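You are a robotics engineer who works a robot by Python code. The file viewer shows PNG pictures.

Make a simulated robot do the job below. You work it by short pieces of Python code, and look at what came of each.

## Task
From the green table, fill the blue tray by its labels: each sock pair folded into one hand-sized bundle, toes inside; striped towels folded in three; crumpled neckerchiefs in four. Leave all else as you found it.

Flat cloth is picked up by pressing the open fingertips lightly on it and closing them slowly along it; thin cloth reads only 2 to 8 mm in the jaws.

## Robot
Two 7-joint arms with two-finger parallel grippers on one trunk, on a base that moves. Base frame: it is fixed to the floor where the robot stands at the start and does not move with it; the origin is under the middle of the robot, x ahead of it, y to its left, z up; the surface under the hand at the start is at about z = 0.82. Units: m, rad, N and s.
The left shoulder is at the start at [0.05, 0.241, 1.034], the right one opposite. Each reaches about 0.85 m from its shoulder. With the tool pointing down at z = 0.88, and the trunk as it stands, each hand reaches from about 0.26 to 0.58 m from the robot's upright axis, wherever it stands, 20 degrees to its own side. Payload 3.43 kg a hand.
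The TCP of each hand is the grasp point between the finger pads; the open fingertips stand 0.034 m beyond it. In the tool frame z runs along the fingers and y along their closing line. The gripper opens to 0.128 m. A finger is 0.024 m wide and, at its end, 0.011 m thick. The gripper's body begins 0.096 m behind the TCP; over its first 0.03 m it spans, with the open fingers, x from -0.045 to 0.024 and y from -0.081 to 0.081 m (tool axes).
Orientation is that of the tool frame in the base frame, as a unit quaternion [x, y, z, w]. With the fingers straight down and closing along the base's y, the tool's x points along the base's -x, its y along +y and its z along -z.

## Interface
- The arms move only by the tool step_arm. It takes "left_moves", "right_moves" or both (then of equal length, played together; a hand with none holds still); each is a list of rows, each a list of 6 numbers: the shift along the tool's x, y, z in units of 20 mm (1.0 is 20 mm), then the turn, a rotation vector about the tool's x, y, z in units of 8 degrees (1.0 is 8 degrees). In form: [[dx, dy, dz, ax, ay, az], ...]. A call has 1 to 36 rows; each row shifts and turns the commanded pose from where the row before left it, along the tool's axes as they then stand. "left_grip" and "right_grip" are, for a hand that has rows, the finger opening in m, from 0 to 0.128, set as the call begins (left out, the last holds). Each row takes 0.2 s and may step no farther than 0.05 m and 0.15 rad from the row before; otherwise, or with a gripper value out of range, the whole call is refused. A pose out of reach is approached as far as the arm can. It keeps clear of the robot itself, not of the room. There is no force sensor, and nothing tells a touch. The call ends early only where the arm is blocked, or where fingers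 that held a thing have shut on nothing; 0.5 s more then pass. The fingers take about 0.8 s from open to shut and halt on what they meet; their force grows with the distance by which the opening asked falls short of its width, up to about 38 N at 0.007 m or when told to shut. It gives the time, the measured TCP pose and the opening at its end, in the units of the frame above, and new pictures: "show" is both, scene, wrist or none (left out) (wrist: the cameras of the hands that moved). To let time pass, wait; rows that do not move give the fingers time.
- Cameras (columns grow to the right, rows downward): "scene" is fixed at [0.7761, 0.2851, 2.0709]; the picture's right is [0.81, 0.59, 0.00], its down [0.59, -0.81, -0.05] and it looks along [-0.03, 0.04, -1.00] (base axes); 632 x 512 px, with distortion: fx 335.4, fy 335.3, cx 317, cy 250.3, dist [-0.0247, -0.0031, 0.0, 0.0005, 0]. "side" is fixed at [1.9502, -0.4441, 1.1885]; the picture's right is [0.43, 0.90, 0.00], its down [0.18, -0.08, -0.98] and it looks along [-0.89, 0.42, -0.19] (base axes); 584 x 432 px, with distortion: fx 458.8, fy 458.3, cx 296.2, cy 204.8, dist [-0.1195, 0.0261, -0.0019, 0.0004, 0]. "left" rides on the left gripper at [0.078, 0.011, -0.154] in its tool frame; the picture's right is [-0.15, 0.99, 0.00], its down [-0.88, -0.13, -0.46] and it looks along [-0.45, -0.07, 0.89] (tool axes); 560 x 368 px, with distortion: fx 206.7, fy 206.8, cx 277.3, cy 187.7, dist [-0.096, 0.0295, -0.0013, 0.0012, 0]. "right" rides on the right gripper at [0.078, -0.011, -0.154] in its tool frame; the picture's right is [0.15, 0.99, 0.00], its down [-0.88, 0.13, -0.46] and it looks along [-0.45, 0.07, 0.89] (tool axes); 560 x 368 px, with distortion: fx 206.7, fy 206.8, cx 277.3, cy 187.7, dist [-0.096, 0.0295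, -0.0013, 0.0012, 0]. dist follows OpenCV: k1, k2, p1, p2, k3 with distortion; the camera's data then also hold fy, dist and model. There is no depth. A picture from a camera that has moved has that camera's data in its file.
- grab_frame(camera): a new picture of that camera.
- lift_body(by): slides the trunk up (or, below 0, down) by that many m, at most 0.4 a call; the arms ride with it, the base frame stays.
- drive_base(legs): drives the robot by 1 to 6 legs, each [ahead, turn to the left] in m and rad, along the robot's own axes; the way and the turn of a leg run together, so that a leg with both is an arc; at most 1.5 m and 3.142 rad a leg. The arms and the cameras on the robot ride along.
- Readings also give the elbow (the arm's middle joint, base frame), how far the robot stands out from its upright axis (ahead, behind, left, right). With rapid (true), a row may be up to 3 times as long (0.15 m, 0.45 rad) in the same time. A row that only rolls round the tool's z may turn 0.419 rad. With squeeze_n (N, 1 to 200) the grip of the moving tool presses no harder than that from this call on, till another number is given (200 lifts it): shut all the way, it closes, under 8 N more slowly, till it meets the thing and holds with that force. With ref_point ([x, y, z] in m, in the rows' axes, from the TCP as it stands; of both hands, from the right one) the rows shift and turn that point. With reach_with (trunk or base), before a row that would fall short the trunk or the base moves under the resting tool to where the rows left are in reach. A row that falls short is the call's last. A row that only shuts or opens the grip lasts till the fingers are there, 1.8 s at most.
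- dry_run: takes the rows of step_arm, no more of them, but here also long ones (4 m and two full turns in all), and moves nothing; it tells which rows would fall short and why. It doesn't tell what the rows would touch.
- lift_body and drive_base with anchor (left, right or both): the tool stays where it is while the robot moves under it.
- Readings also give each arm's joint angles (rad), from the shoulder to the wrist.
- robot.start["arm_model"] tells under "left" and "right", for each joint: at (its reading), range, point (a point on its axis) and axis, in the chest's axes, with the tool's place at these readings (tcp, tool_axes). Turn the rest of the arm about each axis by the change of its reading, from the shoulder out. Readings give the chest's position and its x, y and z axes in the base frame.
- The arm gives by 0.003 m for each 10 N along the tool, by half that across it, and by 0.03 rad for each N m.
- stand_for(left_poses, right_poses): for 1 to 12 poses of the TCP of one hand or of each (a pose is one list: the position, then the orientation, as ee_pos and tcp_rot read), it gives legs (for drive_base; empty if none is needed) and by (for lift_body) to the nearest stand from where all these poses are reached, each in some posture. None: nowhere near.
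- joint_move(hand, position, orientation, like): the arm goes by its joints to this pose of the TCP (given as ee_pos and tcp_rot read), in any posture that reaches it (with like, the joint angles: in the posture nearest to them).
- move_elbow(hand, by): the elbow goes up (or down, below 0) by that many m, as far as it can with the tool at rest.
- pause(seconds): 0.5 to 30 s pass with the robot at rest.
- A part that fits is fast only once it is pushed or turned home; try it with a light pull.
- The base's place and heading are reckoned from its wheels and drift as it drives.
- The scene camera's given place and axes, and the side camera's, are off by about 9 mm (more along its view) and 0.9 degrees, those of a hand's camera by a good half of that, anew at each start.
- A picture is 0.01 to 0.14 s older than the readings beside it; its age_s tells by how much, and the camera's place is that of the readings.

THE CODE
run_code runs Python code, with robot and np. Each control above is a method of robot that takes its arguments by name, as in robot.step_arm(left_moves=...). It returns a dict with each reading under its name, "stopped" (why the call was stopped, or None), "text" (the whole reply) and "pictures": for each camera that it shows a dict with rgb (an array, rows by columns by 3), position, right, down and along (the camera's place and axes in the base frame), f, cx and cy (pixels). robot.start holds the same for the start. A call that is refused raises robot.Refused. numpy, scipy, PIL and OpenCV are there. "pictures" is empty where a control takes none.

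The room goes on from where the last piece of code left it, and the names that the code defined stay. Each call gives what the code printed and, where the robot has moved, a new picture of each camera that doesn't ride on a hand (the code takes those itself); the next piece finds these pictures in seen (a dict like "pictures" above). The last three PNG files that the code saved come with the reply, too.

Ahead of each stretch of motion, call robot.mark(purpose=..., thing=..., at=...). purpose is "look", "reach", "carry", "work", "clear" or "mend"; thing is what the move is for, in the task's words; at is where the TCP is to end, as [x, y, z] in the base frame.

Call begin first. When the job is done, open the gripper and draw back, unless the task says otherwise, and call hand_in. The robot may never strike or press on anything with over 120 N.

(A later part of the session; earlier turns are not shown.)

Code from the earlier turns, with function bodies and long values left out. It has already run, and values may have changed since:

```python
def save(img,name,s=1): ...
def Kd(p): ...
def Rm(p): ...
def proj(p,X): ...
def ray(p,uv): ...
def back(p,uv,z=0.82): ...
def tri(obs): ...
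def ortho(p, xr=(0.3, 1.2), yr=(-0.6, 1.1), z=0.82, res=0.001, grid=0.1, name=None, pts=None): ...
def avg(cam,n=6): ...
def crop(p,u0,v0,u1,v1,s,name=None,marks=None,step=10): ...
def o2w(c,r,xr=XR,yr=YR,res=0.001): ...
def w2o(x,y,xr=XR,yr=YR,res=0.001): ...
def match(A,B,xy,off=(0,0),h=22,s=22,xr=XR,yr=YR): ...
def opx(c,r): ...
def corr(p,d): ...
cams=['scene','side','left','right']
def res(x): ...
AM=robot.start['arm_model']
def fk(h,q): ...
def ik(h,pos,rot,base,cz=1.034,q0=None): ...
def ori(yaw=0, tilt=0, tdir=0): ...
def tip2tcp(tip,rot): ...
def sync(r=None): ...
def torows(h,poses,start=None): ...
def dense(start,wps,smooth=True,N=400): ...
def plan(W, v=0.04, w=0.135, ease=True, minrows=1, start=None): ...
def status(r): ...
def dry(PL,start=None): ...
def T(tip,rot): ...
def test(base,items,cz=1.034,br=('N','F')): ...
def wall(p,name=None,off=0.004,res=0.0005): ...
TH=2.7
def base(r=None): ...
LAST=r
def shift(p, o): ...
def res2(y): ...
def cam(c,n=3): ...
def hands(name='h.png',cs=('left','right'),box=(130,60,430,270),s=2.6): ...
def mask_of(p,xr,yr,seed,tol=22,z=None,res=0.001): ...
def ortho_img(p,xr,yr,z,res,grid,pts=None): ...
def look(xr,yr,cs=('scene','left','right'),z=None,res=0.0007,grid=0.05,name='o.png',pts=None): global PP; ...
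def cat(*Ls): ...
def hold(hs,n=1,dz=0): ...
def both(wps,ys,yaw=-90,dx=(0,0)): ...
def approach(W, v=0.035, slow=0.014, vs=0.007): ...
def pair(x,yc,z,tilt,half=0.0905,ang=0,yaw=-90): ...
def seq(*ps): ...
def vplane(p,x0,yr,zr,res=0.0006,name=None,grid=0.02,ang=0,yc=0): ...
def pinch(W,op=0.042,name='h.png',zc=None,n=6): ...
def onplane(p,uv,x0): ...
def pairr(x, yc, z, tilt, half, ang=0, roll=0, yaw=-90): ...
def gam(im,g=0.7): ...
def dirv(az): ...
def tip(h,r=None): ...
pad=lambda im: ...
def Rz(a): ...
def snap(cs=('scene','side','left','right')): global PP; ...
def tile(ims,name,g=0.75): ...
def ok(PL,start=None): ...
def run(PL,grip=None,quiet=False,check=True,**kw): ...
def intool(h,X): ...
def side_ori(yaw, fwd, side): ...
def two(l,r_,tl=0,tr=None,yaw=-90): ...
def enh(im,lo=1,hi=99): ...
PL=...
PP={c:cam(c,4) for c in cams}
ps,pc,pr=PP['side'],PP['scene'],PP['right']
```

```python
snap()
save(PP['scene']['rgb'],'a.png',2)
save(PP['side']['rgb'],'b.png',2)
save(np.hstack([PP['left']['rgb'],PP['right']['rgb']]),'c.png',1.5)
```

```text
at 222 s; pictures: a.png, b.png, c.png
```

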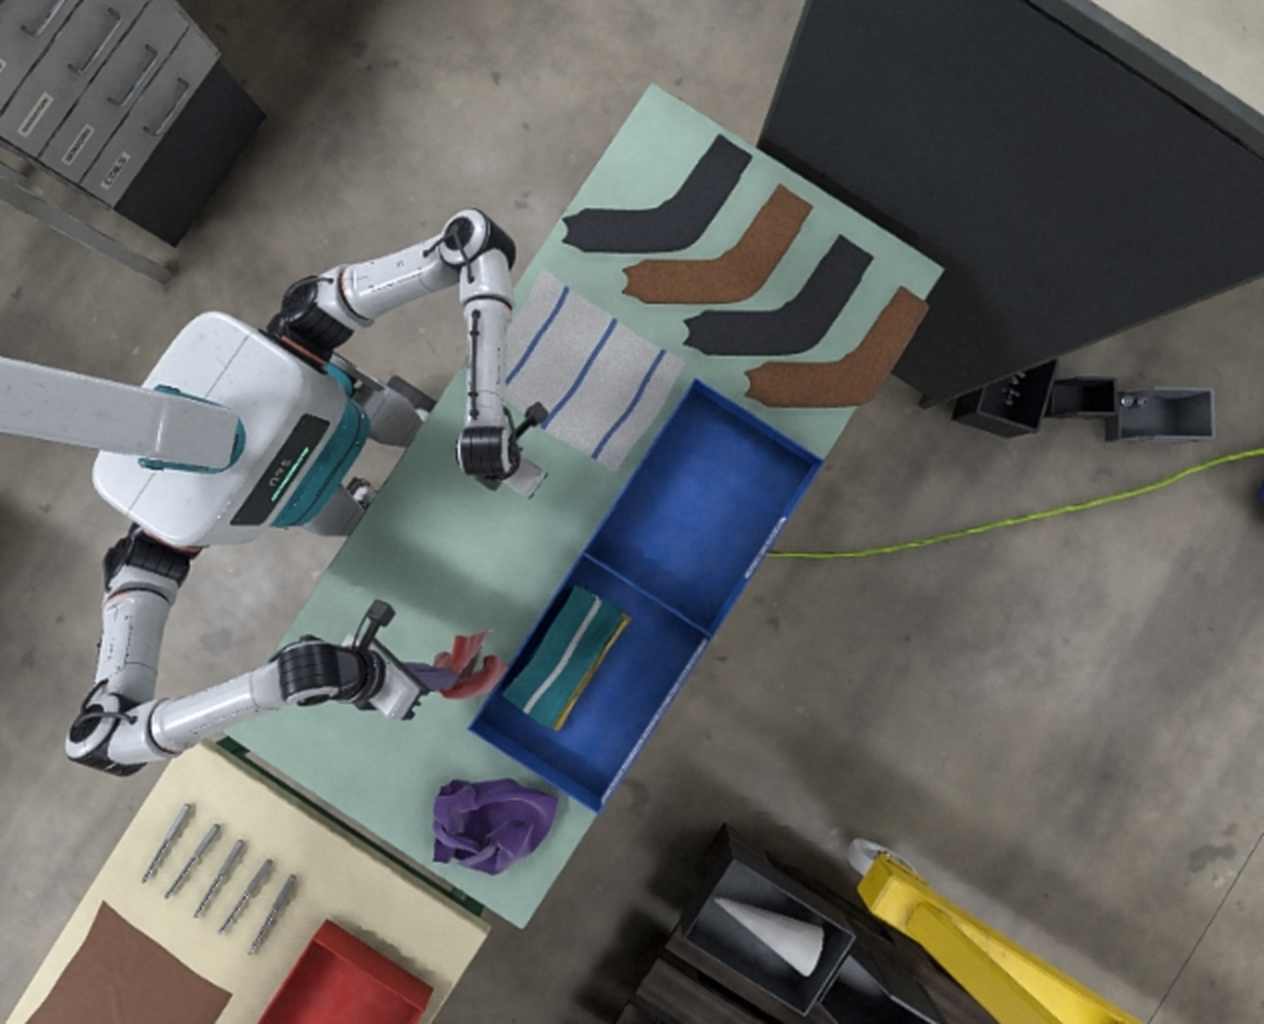

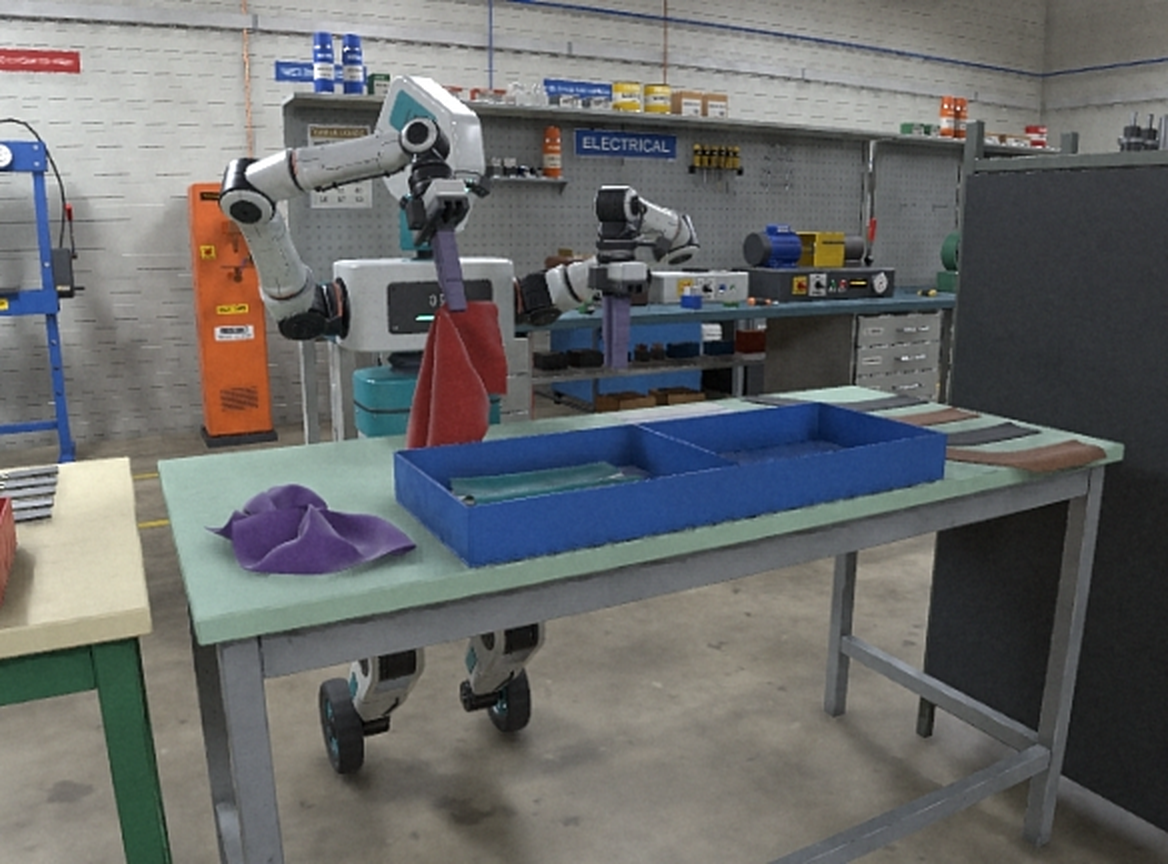

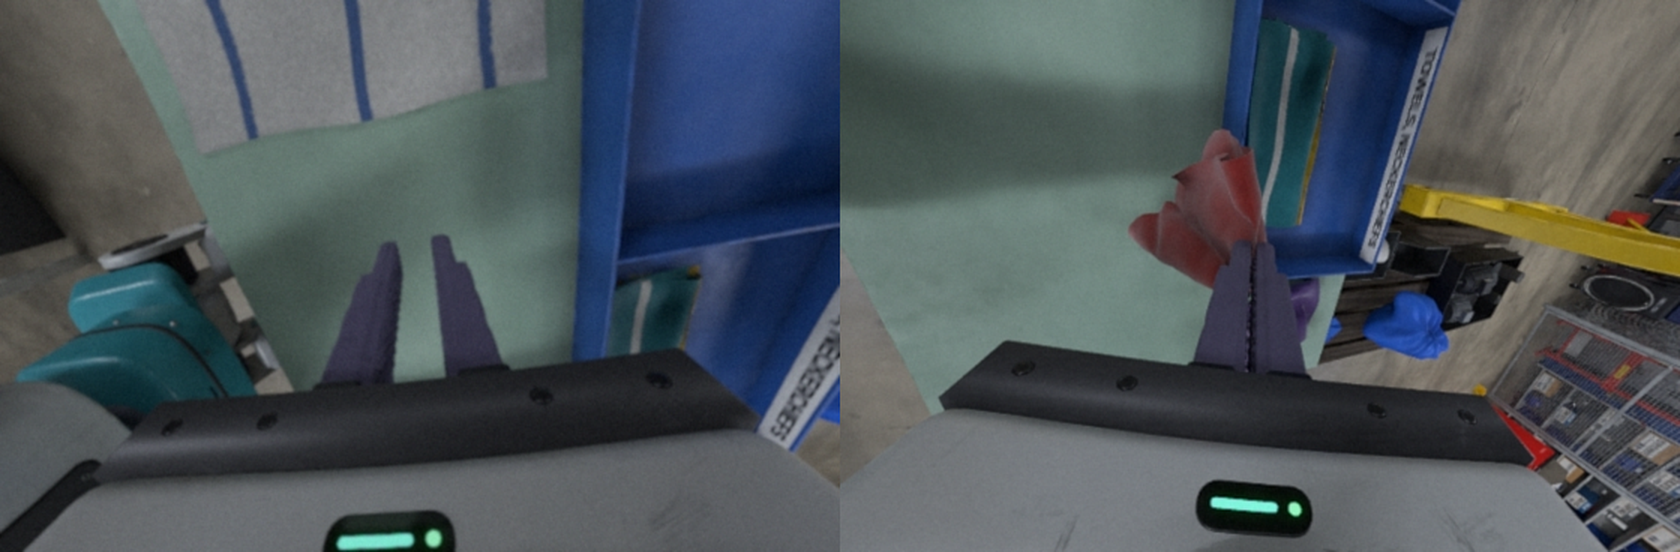

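```python
PP={c:cam(c,3) for c in ('scene','side','right','left')}
tile([crop(PP['right'],180,70,310,200,6),crop(PP['scene'],205,300,265,360,12)],'a.png')
tile([crop(PP['side'],195,135,270,235,8)],'b.png')
status(LAST)
```

```text
left tip [0.5796 0.2602 0.9492] err mm [-0.4  0.2 -0.8] deg 0.1 w 0.02 q [2.13, 0.75, -1.73, 1.7, 2.01, -1.74, -0.65] el [0.388, 0.485, 1.16]
right tip [ 0.7003 -0.056   1.0649] err mm [ 0.1 -1.1 -0.2] deg 0.6 w 0.002 q [2.38, 0.41, -1.86, 1.42, -1.21, 1.48, -0.64] el [0.413, -0.301, 1.242]
t 221.3 base [0.143, 0.0408, 0.038] chest [0.1472, 0.0383, 1.0347] stopped None
at 222 s; pictures: a.png, b.png
```

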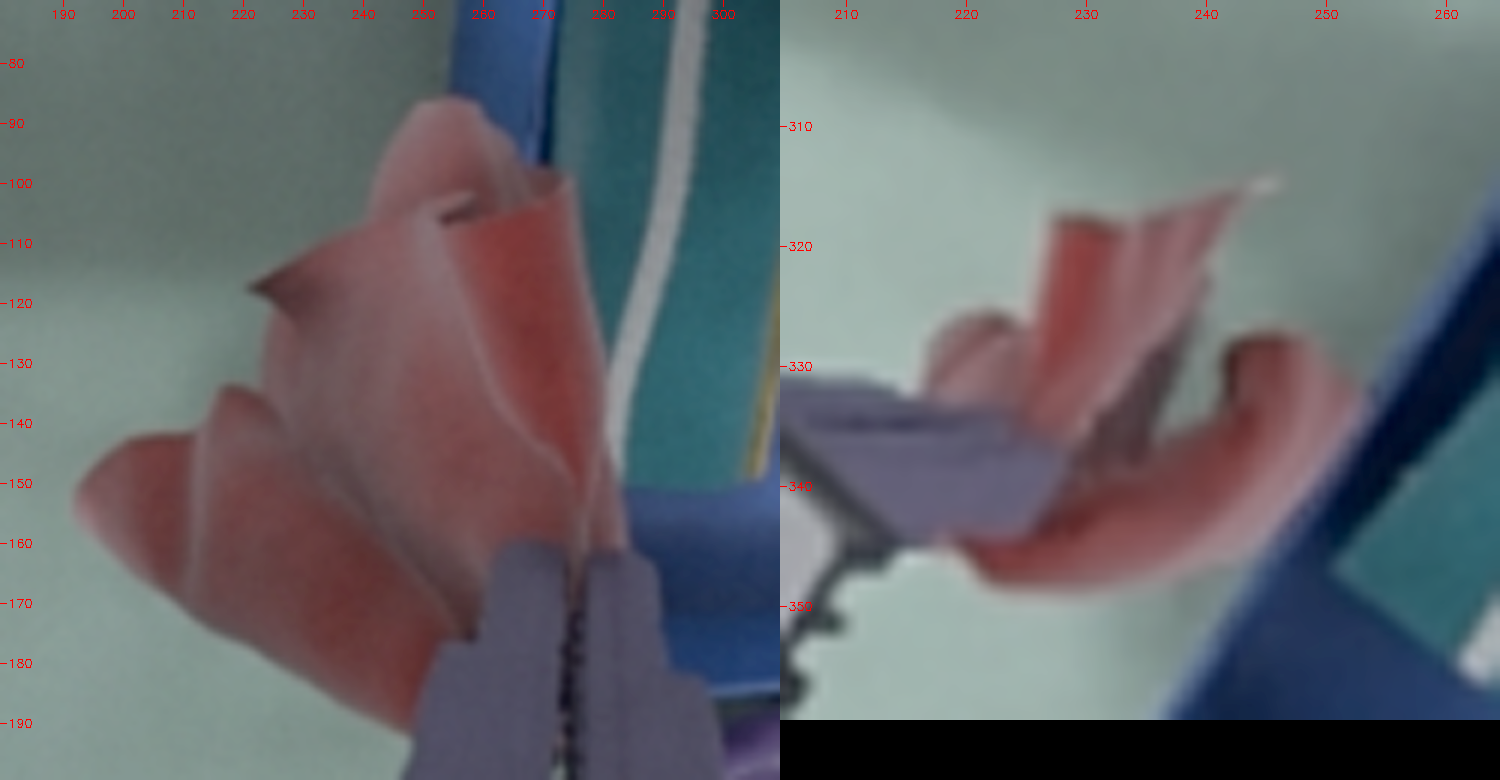

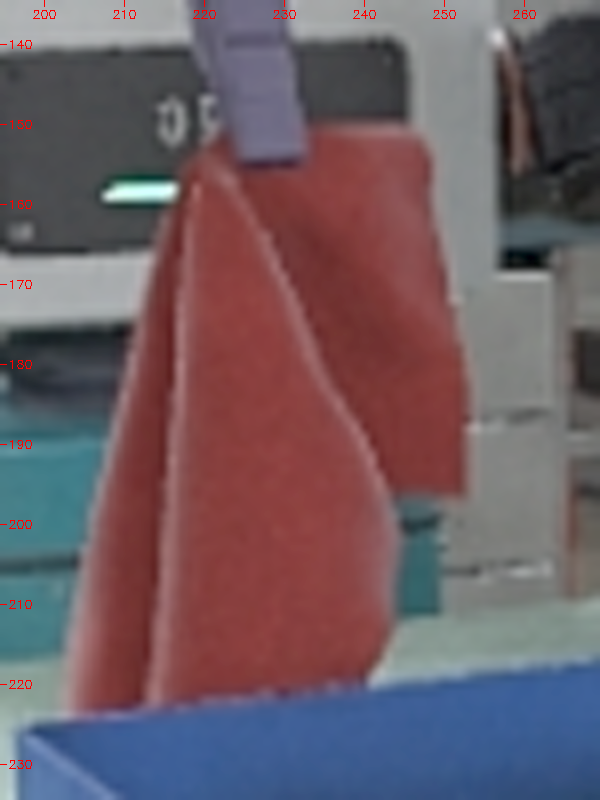

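```python
for z in (0.93,0.95,0.97,1.0):
    print(z,np.round(back(PP['right'],[(221,117),(225,125),(240,107),(257,101),(253,106)],z),3).tolist())
print(tri([(PP['scene'],(246,314.5)),(PP['side'],(252.5,196))]))
print(tri([(PP['scene'],(229,317.5)),(PP['side'],(247,151)),(PP['right'],(272,103))]))
print(proj(PP['right'],[0.702,0.014,0.939]))
X=back(PP['right'],[(221,117)],0.95)[0]
print(proj(PP['scene'],X),proj(PP['side'],X))
for tl in (56,70,80,90):
  for tp in ((0.68,0.0,0.95),(0.6,0.0,1.05)):
    q,e=ik('left',*T(tp,ori(-90,tl,-90)),base(),q0=LAST['left_joint angles']);print(tl,tp,np.round(q,2),round(e,4))
print(AM['left']['range'],AM['right']['range'])
```

```text
0.93 [[0.673, -0.03, 0.93], [0.68, -0.041, 0.93], [0.699, -0.013, 0.93], [0.723, -0.001, 0.93], [0.718, -0.009, 0.93]]
0.95 [[0.669, -0.027, 0.95], [0.675, -0.037, 0.95], [0.693, -0.011, 0.95], [0.715, -0.0, 0.95], [0.711, -0.007, 0.95]]
0.97 [[0.664, -0.024, 0.97], [0.67, -0.033, 0.97], [0.687, -0.009, 0.97], [0.708, 0.001, 0.97], [0.703, -0.006, 0.97]]
1.0 [[0.658, -0.019, 1.0], [0.663, -0.027, 1.0], [0.678, -0.006, 1.0], [0.696, 0.003, 1.0], [0.693, -0.003, 1.0]]
(array([0.70216993, 0.01392762, 0.94464552]), [array([ 0.2, -0.1]), array([-0.3, -0.1])])
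(array([0.67707851, 0.00821582, 1.07666968]), [array([0.9, 0.4]), array([-0.4, -0.5]), array([-3.1, -1.6])])
[[246.65965487  87.65950583]]
[[230.86932779 318.74302657]] [[235.28812403 193.39070268]]
56 (0.68, 0.0, 0.95) [ 1.61  0.52 -1.42  1.37  2.29 -1.05 -0.89] 0.0001
56 (0.6, 0.0, 1.05) [ 1.84  0.63 -1.4   1.63  2.34 -1.04 -0.61] 0.0
70 (0.68, 0.0, 0.95) [ 1.42  0.58 -1.3   1.41  2.41 -0.94 -1.08] 0.0001
70 (0.6, 0.0, 1.05) [ 1.64  0.74 -1.32  1.73  2.43 -0.86 -0.78] 0.0001
80 (0.68, 0.0, 0.95) [ 1.26  0.59 -1.19  1.4   2.5  -0.92 -1.24] 0.0001
80 (0.6, 0.0, 1.05) [ 1.45  0.77 -1.22  1.78  2.51 -0.76 -0.93] 0.0001
90 (0.68, 0.0, 0.95) [ 1.09  0.55 -1.06  1.37  2.59 -0.93 -1.4 ] 0.0001
90 (0.6, 0.0, 1.05) [ 1.23  0.75 -1.07  1.8   2.57 -0.71 -1.09] 0.0001
[[-1.15192, 2.96706], [-0.40143, 2.56563], [-2.56563, 2.56563], [0.03491, 2.51327], [-2.86234, 2.86234], [-2.00713, 2.00713], [-3.00197, 3.00197]] [[-1.15192, 2.96706], [-0.40143, 2.56563], [-2.56563, 2.56563], [0.03491, 2.51327], [-2.86234, 2.86234], [-2.00713, 2.00713], [-3.00197, 3.00197]]
at 222 s; pictures: none, as the robot has not moved
```

```python
rl=ori(-90,80,-90)
tp=(0.685,0.07,0.985)
robot.mark(purpose='mend',thing='red neckerchief',at=[float(v) for v in tip2tcp(tp,rl)])
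PL=plan({'left':[T((0.63,0.17,0.98),ori(-90,45,-90)),T(tp,rl)]},v=0.04)
r=run(PL,grip={'left':0.07},squeeze_n=200)
PP={c:cam(c,3) for c in ('scene','side','right','left')}
save(gam(PP['left']['rgb'],0.75),'a.png',2)
tile([crop(PP['left'],190,30,360,260,4.5)],'b.png')
```

```text
left tip [0.685  0.0702 0.9855] err mm [-0.1  0.2  0.5] deg 0.2 w 0.0703 q [1.31, 0.71, -1.16, 1.37, 2.58, -1.06, -1.25] el [0.424, 0.477, 0.979]
right tip [ 0.7001 -0.0561  1.065 ] err mm [-0.1 -1.2 -0.1] deg 0.5 w 0.002 q [2.38, 0.41, -1.86, 1.42, -1.21, 1.48, -0.64] el [0.413, -0.301, 1.242]
t 225.1 base [0.143, 0.0408, 0.038] chest [0.147, 0.0384, 1.0346] stopped None
at 225 s; pictures: scene, side, a.png, b.png
```

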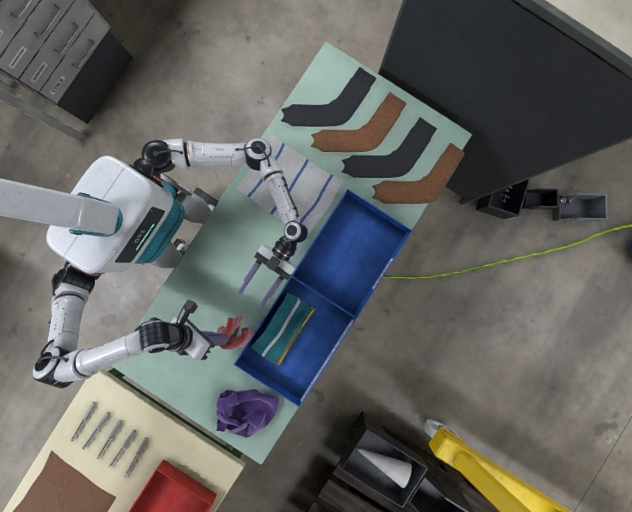

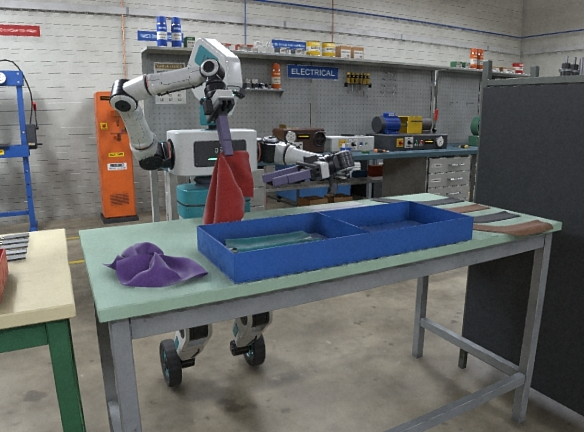

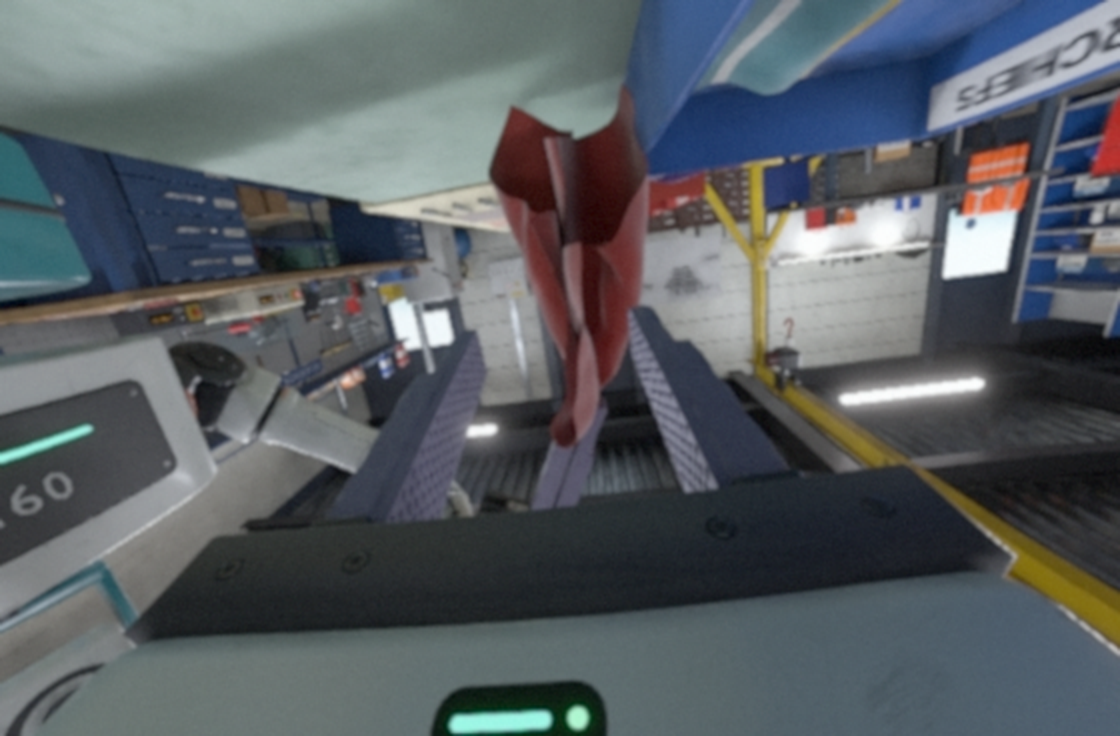

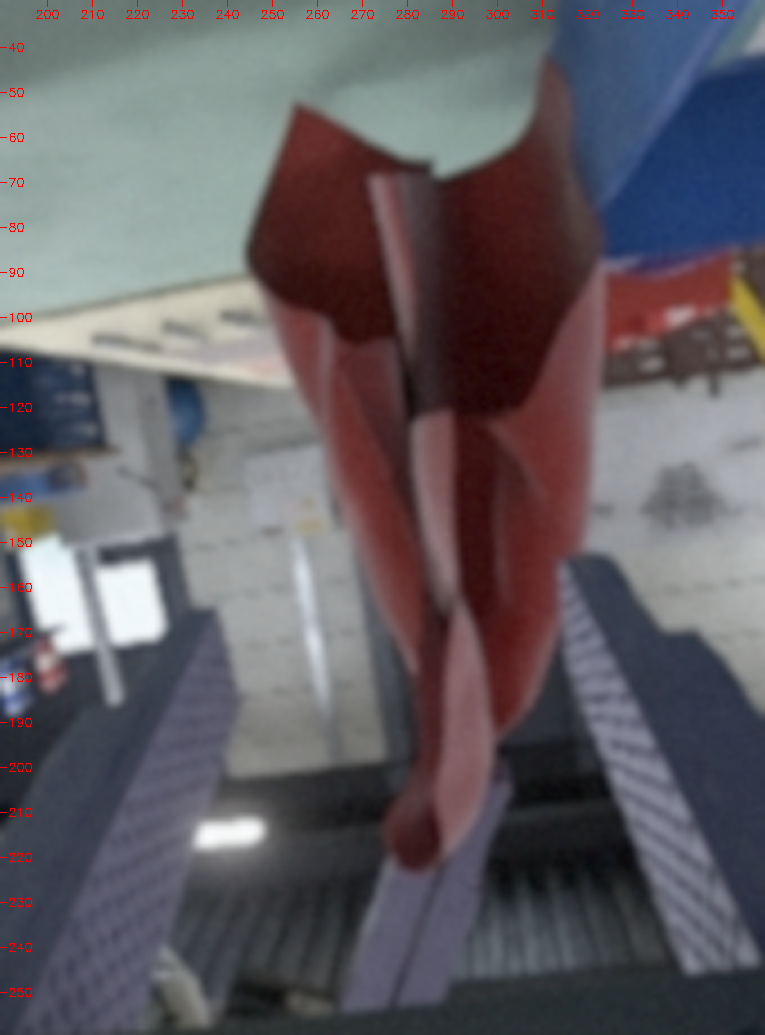

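```python
pl=PP['left']
print(proj(pl,[[0.702,0.014,0.945],[0.669,-0.027,0.95],[0.673,-0.03,0.93],[0.677,0.008,1.077]]))
for uv in [(262,101),(263,104),(277,105)]:
    print(uv,tri([(pl,uv),(PP['right'],(221,117))]))
print(tri([(pl,(282,122)),(PP['scene'],(246,314.5)),(PP['side'],(252.5,196))]))
im=crop(cam('left',6),235,40,335,235,6,step=0)[::-1,::-1].copy()
tile([im,crop(PP['right'],180,70,310,200,6)],'a.png',0.6)
```

```text
[[288.21726847 123.58229896]
 [264.02055591 131.07559632]
 [264.75368571 115.63543196]
 [282.67590206 225.69213089]]
(262, 101) (array([ 0.67453396, -0.03240694,  0.91111818]), [array([1.8, 0.2]), array([-1.7, -0.4])])
(263, 104) (array([ 0.67451215, -0.03193538,  0.91499088]), [array([1.2, 0.1]), array([-1.1, -0.3])])
(277, 105) (array([ 0.68373743, -0.03236928,  0.9170219 ]), [array([-5.8, -0.4]), array([5.3, 0.9])])
(array([0.69865433, 0.01438457, 0.9430788 ]), [array([3.1, 0.3]), array([-0.4, -0.9]), array([-0.6,  0.2])])
at 225 s; pictures: a.png
```

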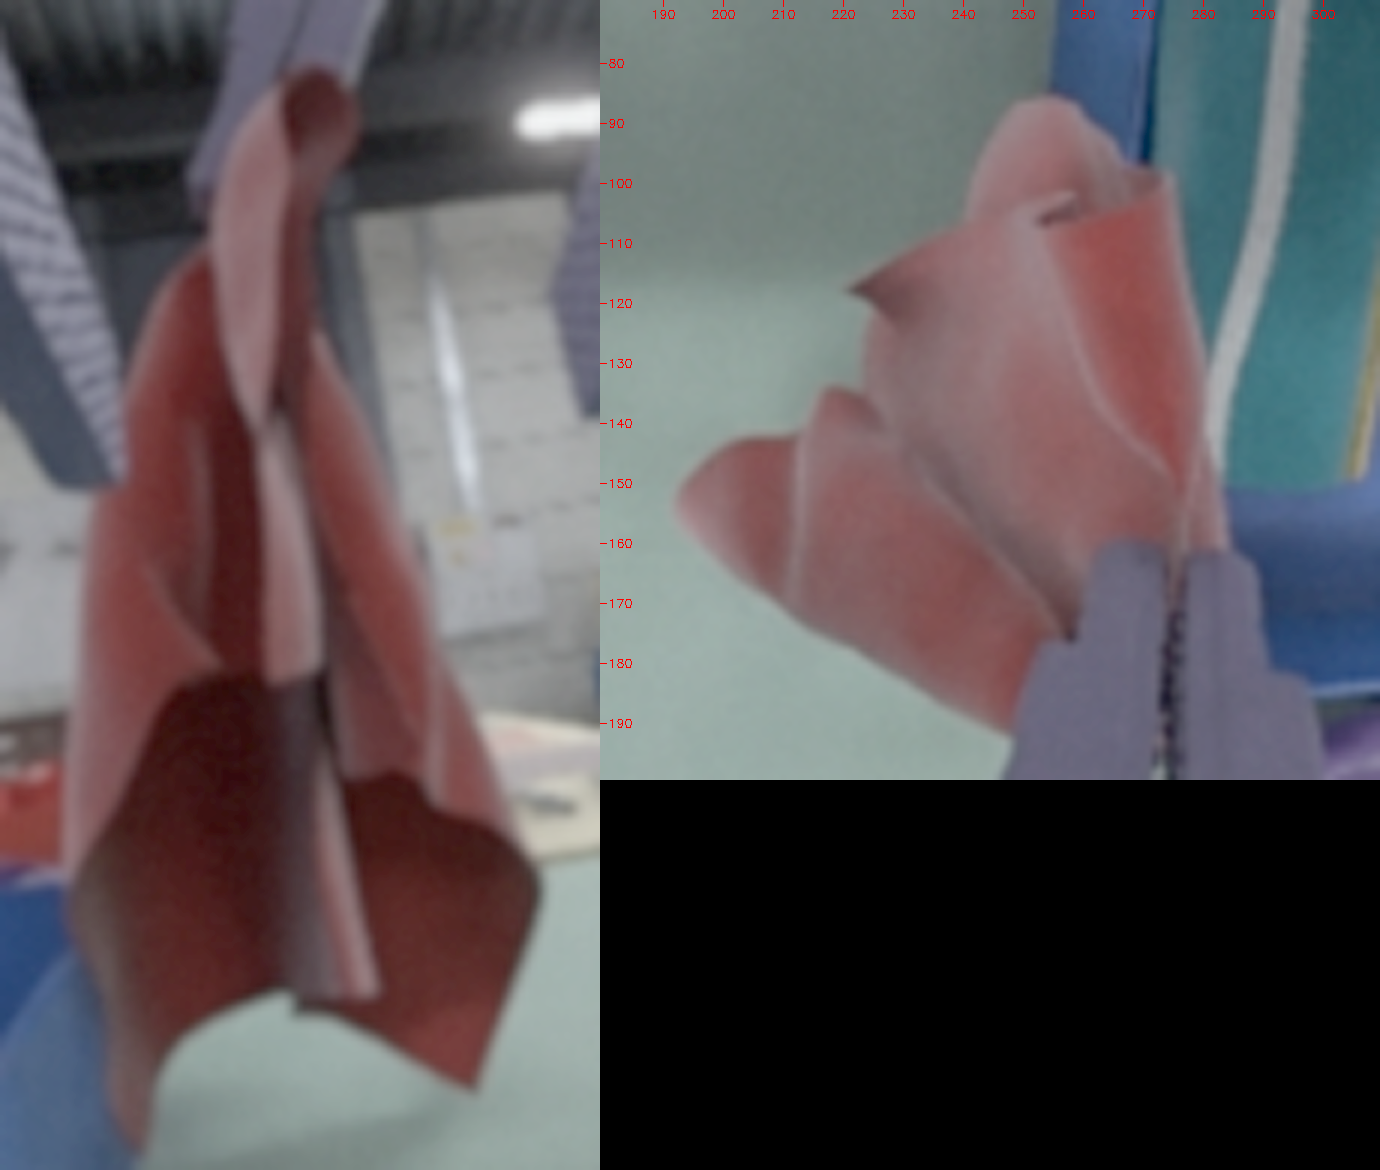

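```python
rl=ori(-82,80,-82)
tp=np.array([0.702,-0.007,0.955])
robot.mark(purpose='mend',thing='red neckerchief',at=[float(v) for v in tip2tcp(tp,rl)])
PL=plan({'left':[T(tp-rl.apply([0,0,0.045]),rl),T(tp,rl)]},v=0.022)
r=run(PL,grip={'left':0.036})
PP={c:cam(c,3) for c in ('scene','side','right','left')}
tile([crop(PP['left'],215,70,345,230,5,step=0)[::-1,::-1].copy(),crop(PP['side'],205,140,295,220,8)],'a.png',0.65)
tile([crop(PP['right'],190,50,320,180,6),crop(PP['scene'],215,290,275,350,12)],'b.png')
```

```text
left tip [ 0.7022 -0.007   0.9557] err mm [0.3 0.  0.7] deg 0.2 w 0.0362 q [1.24, 0.6, -1.16, 1.48, 2.38, -0.75, -1.1] el [0.439, 0.448, 0.954]
right tip [ 0.7001 -0.0559  1.0651] err mm [-0.1 -1.  -0. ] deg 0.5 w 0.002 q [2.38, 0.41, -1.86, 1.42, -1.21, 1.48, -0.64] el [0.413, -0.3, 1.242]
t 226.8 base [0.143, 0.0408, 0.038] chest [0.1471, 0.0384, 1.034] stopped None
at 227 s; pictures: scene, side, a.png, b.png
```

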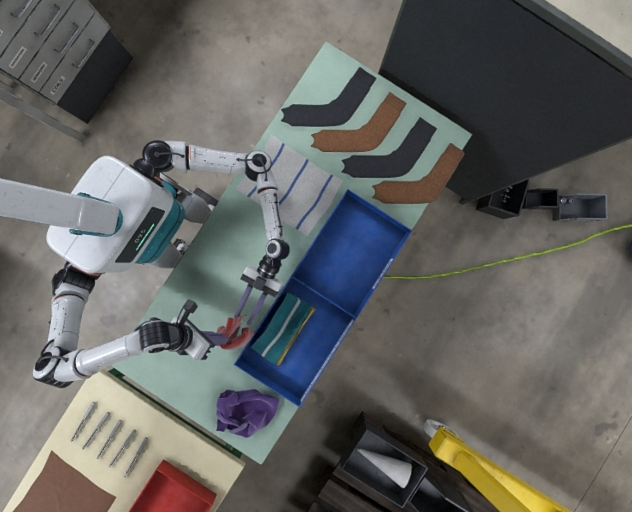

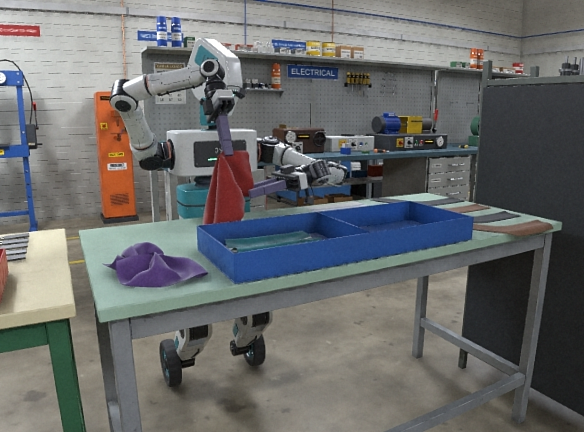

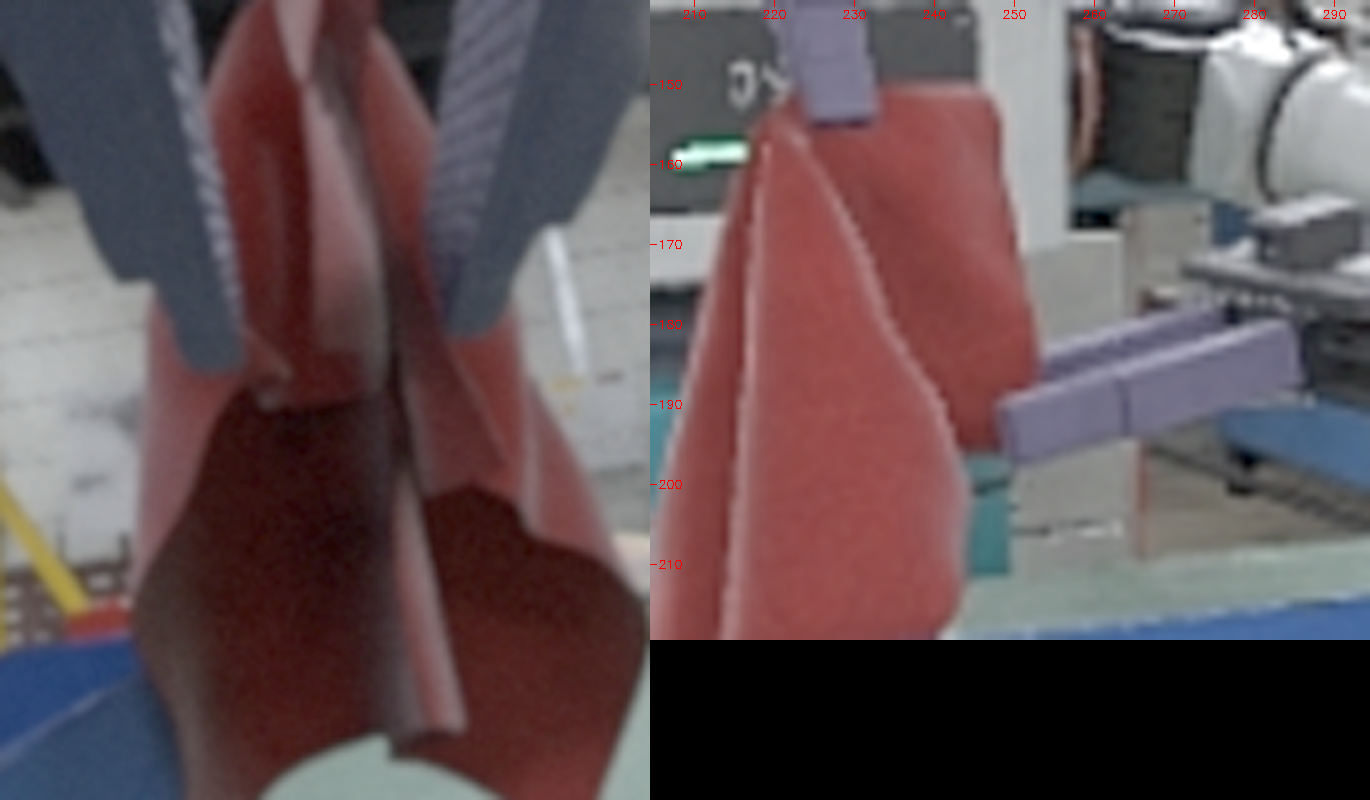

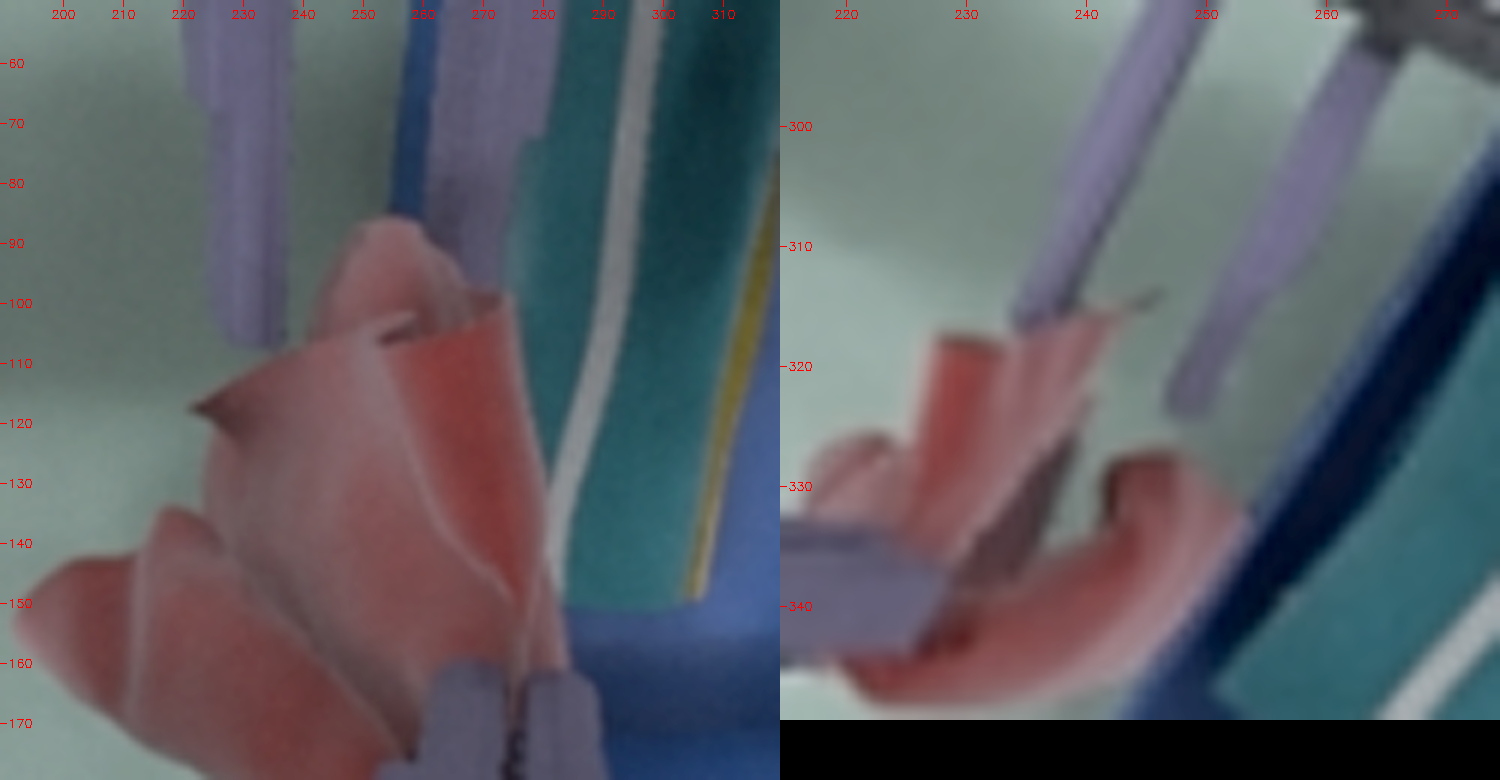

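```python
r=run(hold(['left'],2),grip={'left':0},squeeze_n=30)
PP={c:cam(c,3) for c in ('scene','side','right','left')}
tile([crop(PP['left'],215,70,345,230,5,step=0)[::-1,::-1].copy(),crop(PP['right'],190,50,320,180,6)],'a.png',0.65)
for tl,td in ((0,0),(15,-90),(20,0),(25,-45)):
  for tp in ((0.56,0.10,1.24),(0.55,0.14,1.24),(0.52,0.12,1.24)):
    q,e=ik('left',*T(tp,ori(-90,tl,td)),base(),q0=[2.13,0.75,-1.73,1.7,2.01,-1.74,-0.65]);print(tl,td,tp,np.round(q,2),round(e,4))
for tp in ((0.56,-0.08,1.02),(0.56,0.03,1.02)):
  for tl in (50,65):
    q,e=ik('right',*T(tp,ori(-90,tl,90)),base(),q0=LAST['right_joint angles']);print('R',tl,tp,np.round(q,2),round(e,4))
```

```text
left tip [ 0.7018 -0.0064  0.9558] err mm [-0.2  0.6  0.8] deg 0.1 w 0.0018 q [1.24, 0.6, -1.16, 1.48, 2.37, -0.75, -1.1] el [0.438, 0.449, 0.954]
right tip [ 0.7002 -0.0562  1.065 ] err mm [-0.  -1.3 -0.1] deg 0.5 w 0.002 q [2.38, 0.41, -1.86, 1.42, -1.21, 1.48, -0.64] el [0.413, -0.301, 1.242]
t 228.4 base [0.143, 0.0408, 0.038] chest [0.1471, 0.0384, 1.034] stopped None
0 0 (0.56, 0.1, 1.24) [ 2.76 -0.05 -2.32  0.7   2.83 -1.98 -0.97] 0.3543
0 0 (0.55, 0.14, 1.24) [ 2.81  0.03 -2.38  0.8   2.83 -1.98 -1.03] 0.307
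0 0 (0.52, 0.12, 1.24) [ 2.85  0.04 -2.28  0.87  2.83 -1.98 -0.92] 0.2784
15 -90 (0.56, 0.1, 1.24) [ 2.66  0.08 -2.14  0.67  2.83 -1.98 -0.88] 0.1344
15 -90 (0.55, 0.14, 1.24) [ 2.71  0.18 -2.18  0.77  2.83 -1.98 -0.92] 0.118
15 -90 (0.52, 0.12, 1.24) [ 2.74  0.19 -2.1   0.85  2.83 -1.98 -0.82] 0.0578
20 0 (0.56, 0.1, 1.24) [ 2.66  0.1  -1.68  0.9   2.2  -1.98 -0.71] 0.0002
20 0 (0.55, 0.14, 1.24) [ 2.68  0.23 -1.69  1.03  2.21 -1.98 -0.71] 0.0002
20 0 (0.52, 0.12, 1.24) [ 2.72  0.22 -1.67  1.09  2.27 -1.98 -0.61] 0.0001
25 -45 (0.56, 0.1, 1.24) [ 2.52  0.32 -1.47  1.07  2.21 -1.85 -0.57] 0.0001
25 -45 (0.55, 0.14, 1.24) [ 2.53  0.43 -1.47  1.15  2.22 -1.88 -0.58] 0.0001
25 -45 (0.52, 0.12, 1.24) [ 2.57  0.43 -1.44  1.23  2.27 -1.86 -0.48] 0.0001
R 50 (0.56, -0.08, 1.02) [ 2.15  1.14 -1.76  1.85 -0.61  1.22 -0.85] 0.0001
R 65 (0.56, -0.08, 1.02) [ 2.04  1.27 -1.79  1.89 -0.42  1.08 -1.09] 0.0001
R 50 (0.56, 0.03, 1.02) [ 2.07  0.89 -1.67  1.89 -0.71  1.   -0.62] 0.0001
R 65 (0.56, 0.03, 1.02) [ 1.89  1.03 -1.62  1.97 -0.57  0.81 -0.85] 0.0001
at 228 s; pictures: scene, side, a.png
```

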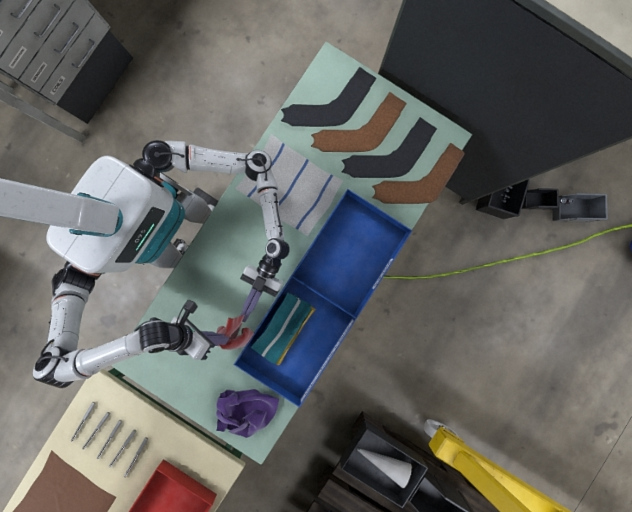

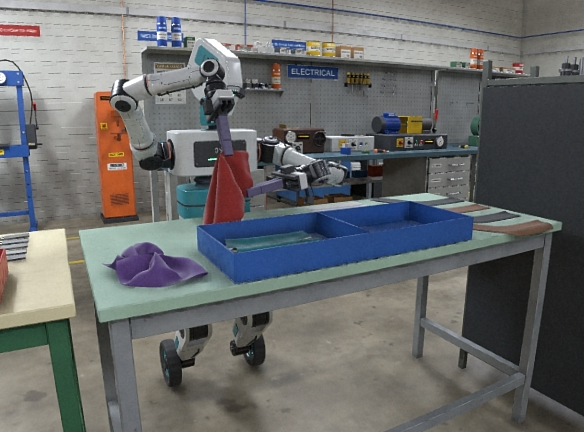

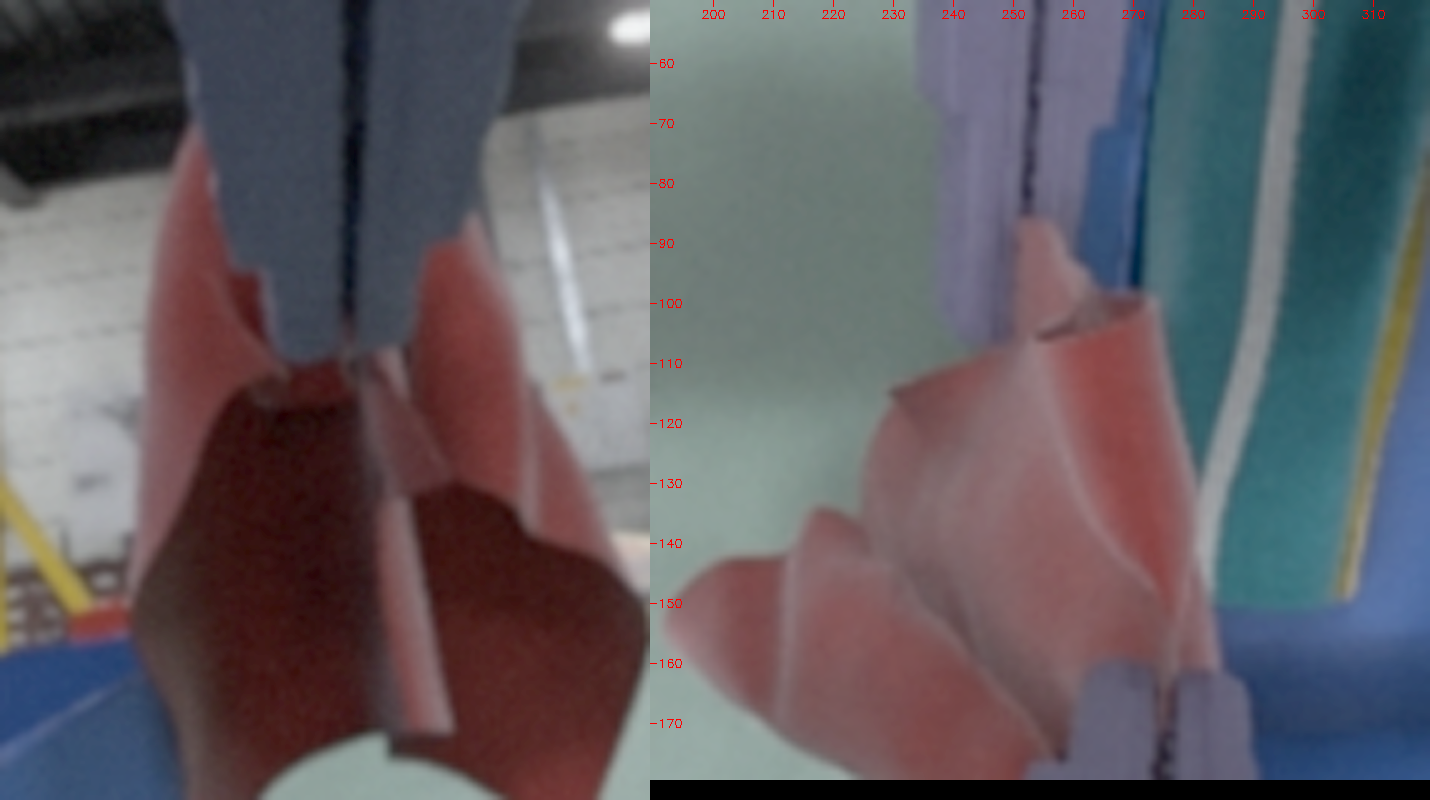

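```python
rL=ori(-90,22,-15);rR=ori(-90,55,90)
robot.mark(purpose='mend',thing='red neckerchief',at=[float(v) for v in tip2tcp((0.55,0.12,1.235),rL)])
r=run(hold(['right'],1),grip={'right':0.045},squeeze_n=200,quiet=True)
W={'left':[T((0.665,0.045,1.02),ori(-86,62,-82)),T((0.59,0.105,1.15),ori(-90,35,-55)),T((0.55,0.12,1.235),rL)],
   'right':[T((0.655,-0.12,1.10),side_ori(-90,15,20)),T((0.58,-0.15,1.07),side_ori(-90,4,45)),T((0.55,-0.13,1.04),rR)]}
PL=plan(W,v=0.035)
r=run(PL,squeeze_n=30)
PP={c:cam(c,3) for c in ('scene','side','right','left')}
tile([crop(PP['right'],180,20,380,240,4),crop(PP['side'],200,80,300,240,5.5)],'a.png',0.7)
tile([crop(PP['scene'],190,230,290,340,7),crop(PP['left'],180,60,360,230,4.5)],'b.png')
```

```text
left tip [0.5485 0.1214 1.2351] err mm [-1.5  1.4  0.1] deg 0.1 w 0.0018 q [2.58, 0.28, -1.49, 1.12, 2.13, -1.95, -0.57] el [0.347, 0.353, 1.292]
right tip [ 0.55   -0.1312  1.0395] err mm [ 0.  -1.3 -0.7] deg 0.4 w 0.0452 q [2.12, 1.29, -1.7, 1.81, -0.54, 1.34, -0.94] el [0.304, -0.491, 1.086]
t 232.6 base [0.143, 0.0408, 0.038] chest [0.1472, 0.0384, 1.0344] stopped None
at 235 s; pictures: scene, side, a.png, b.png
```

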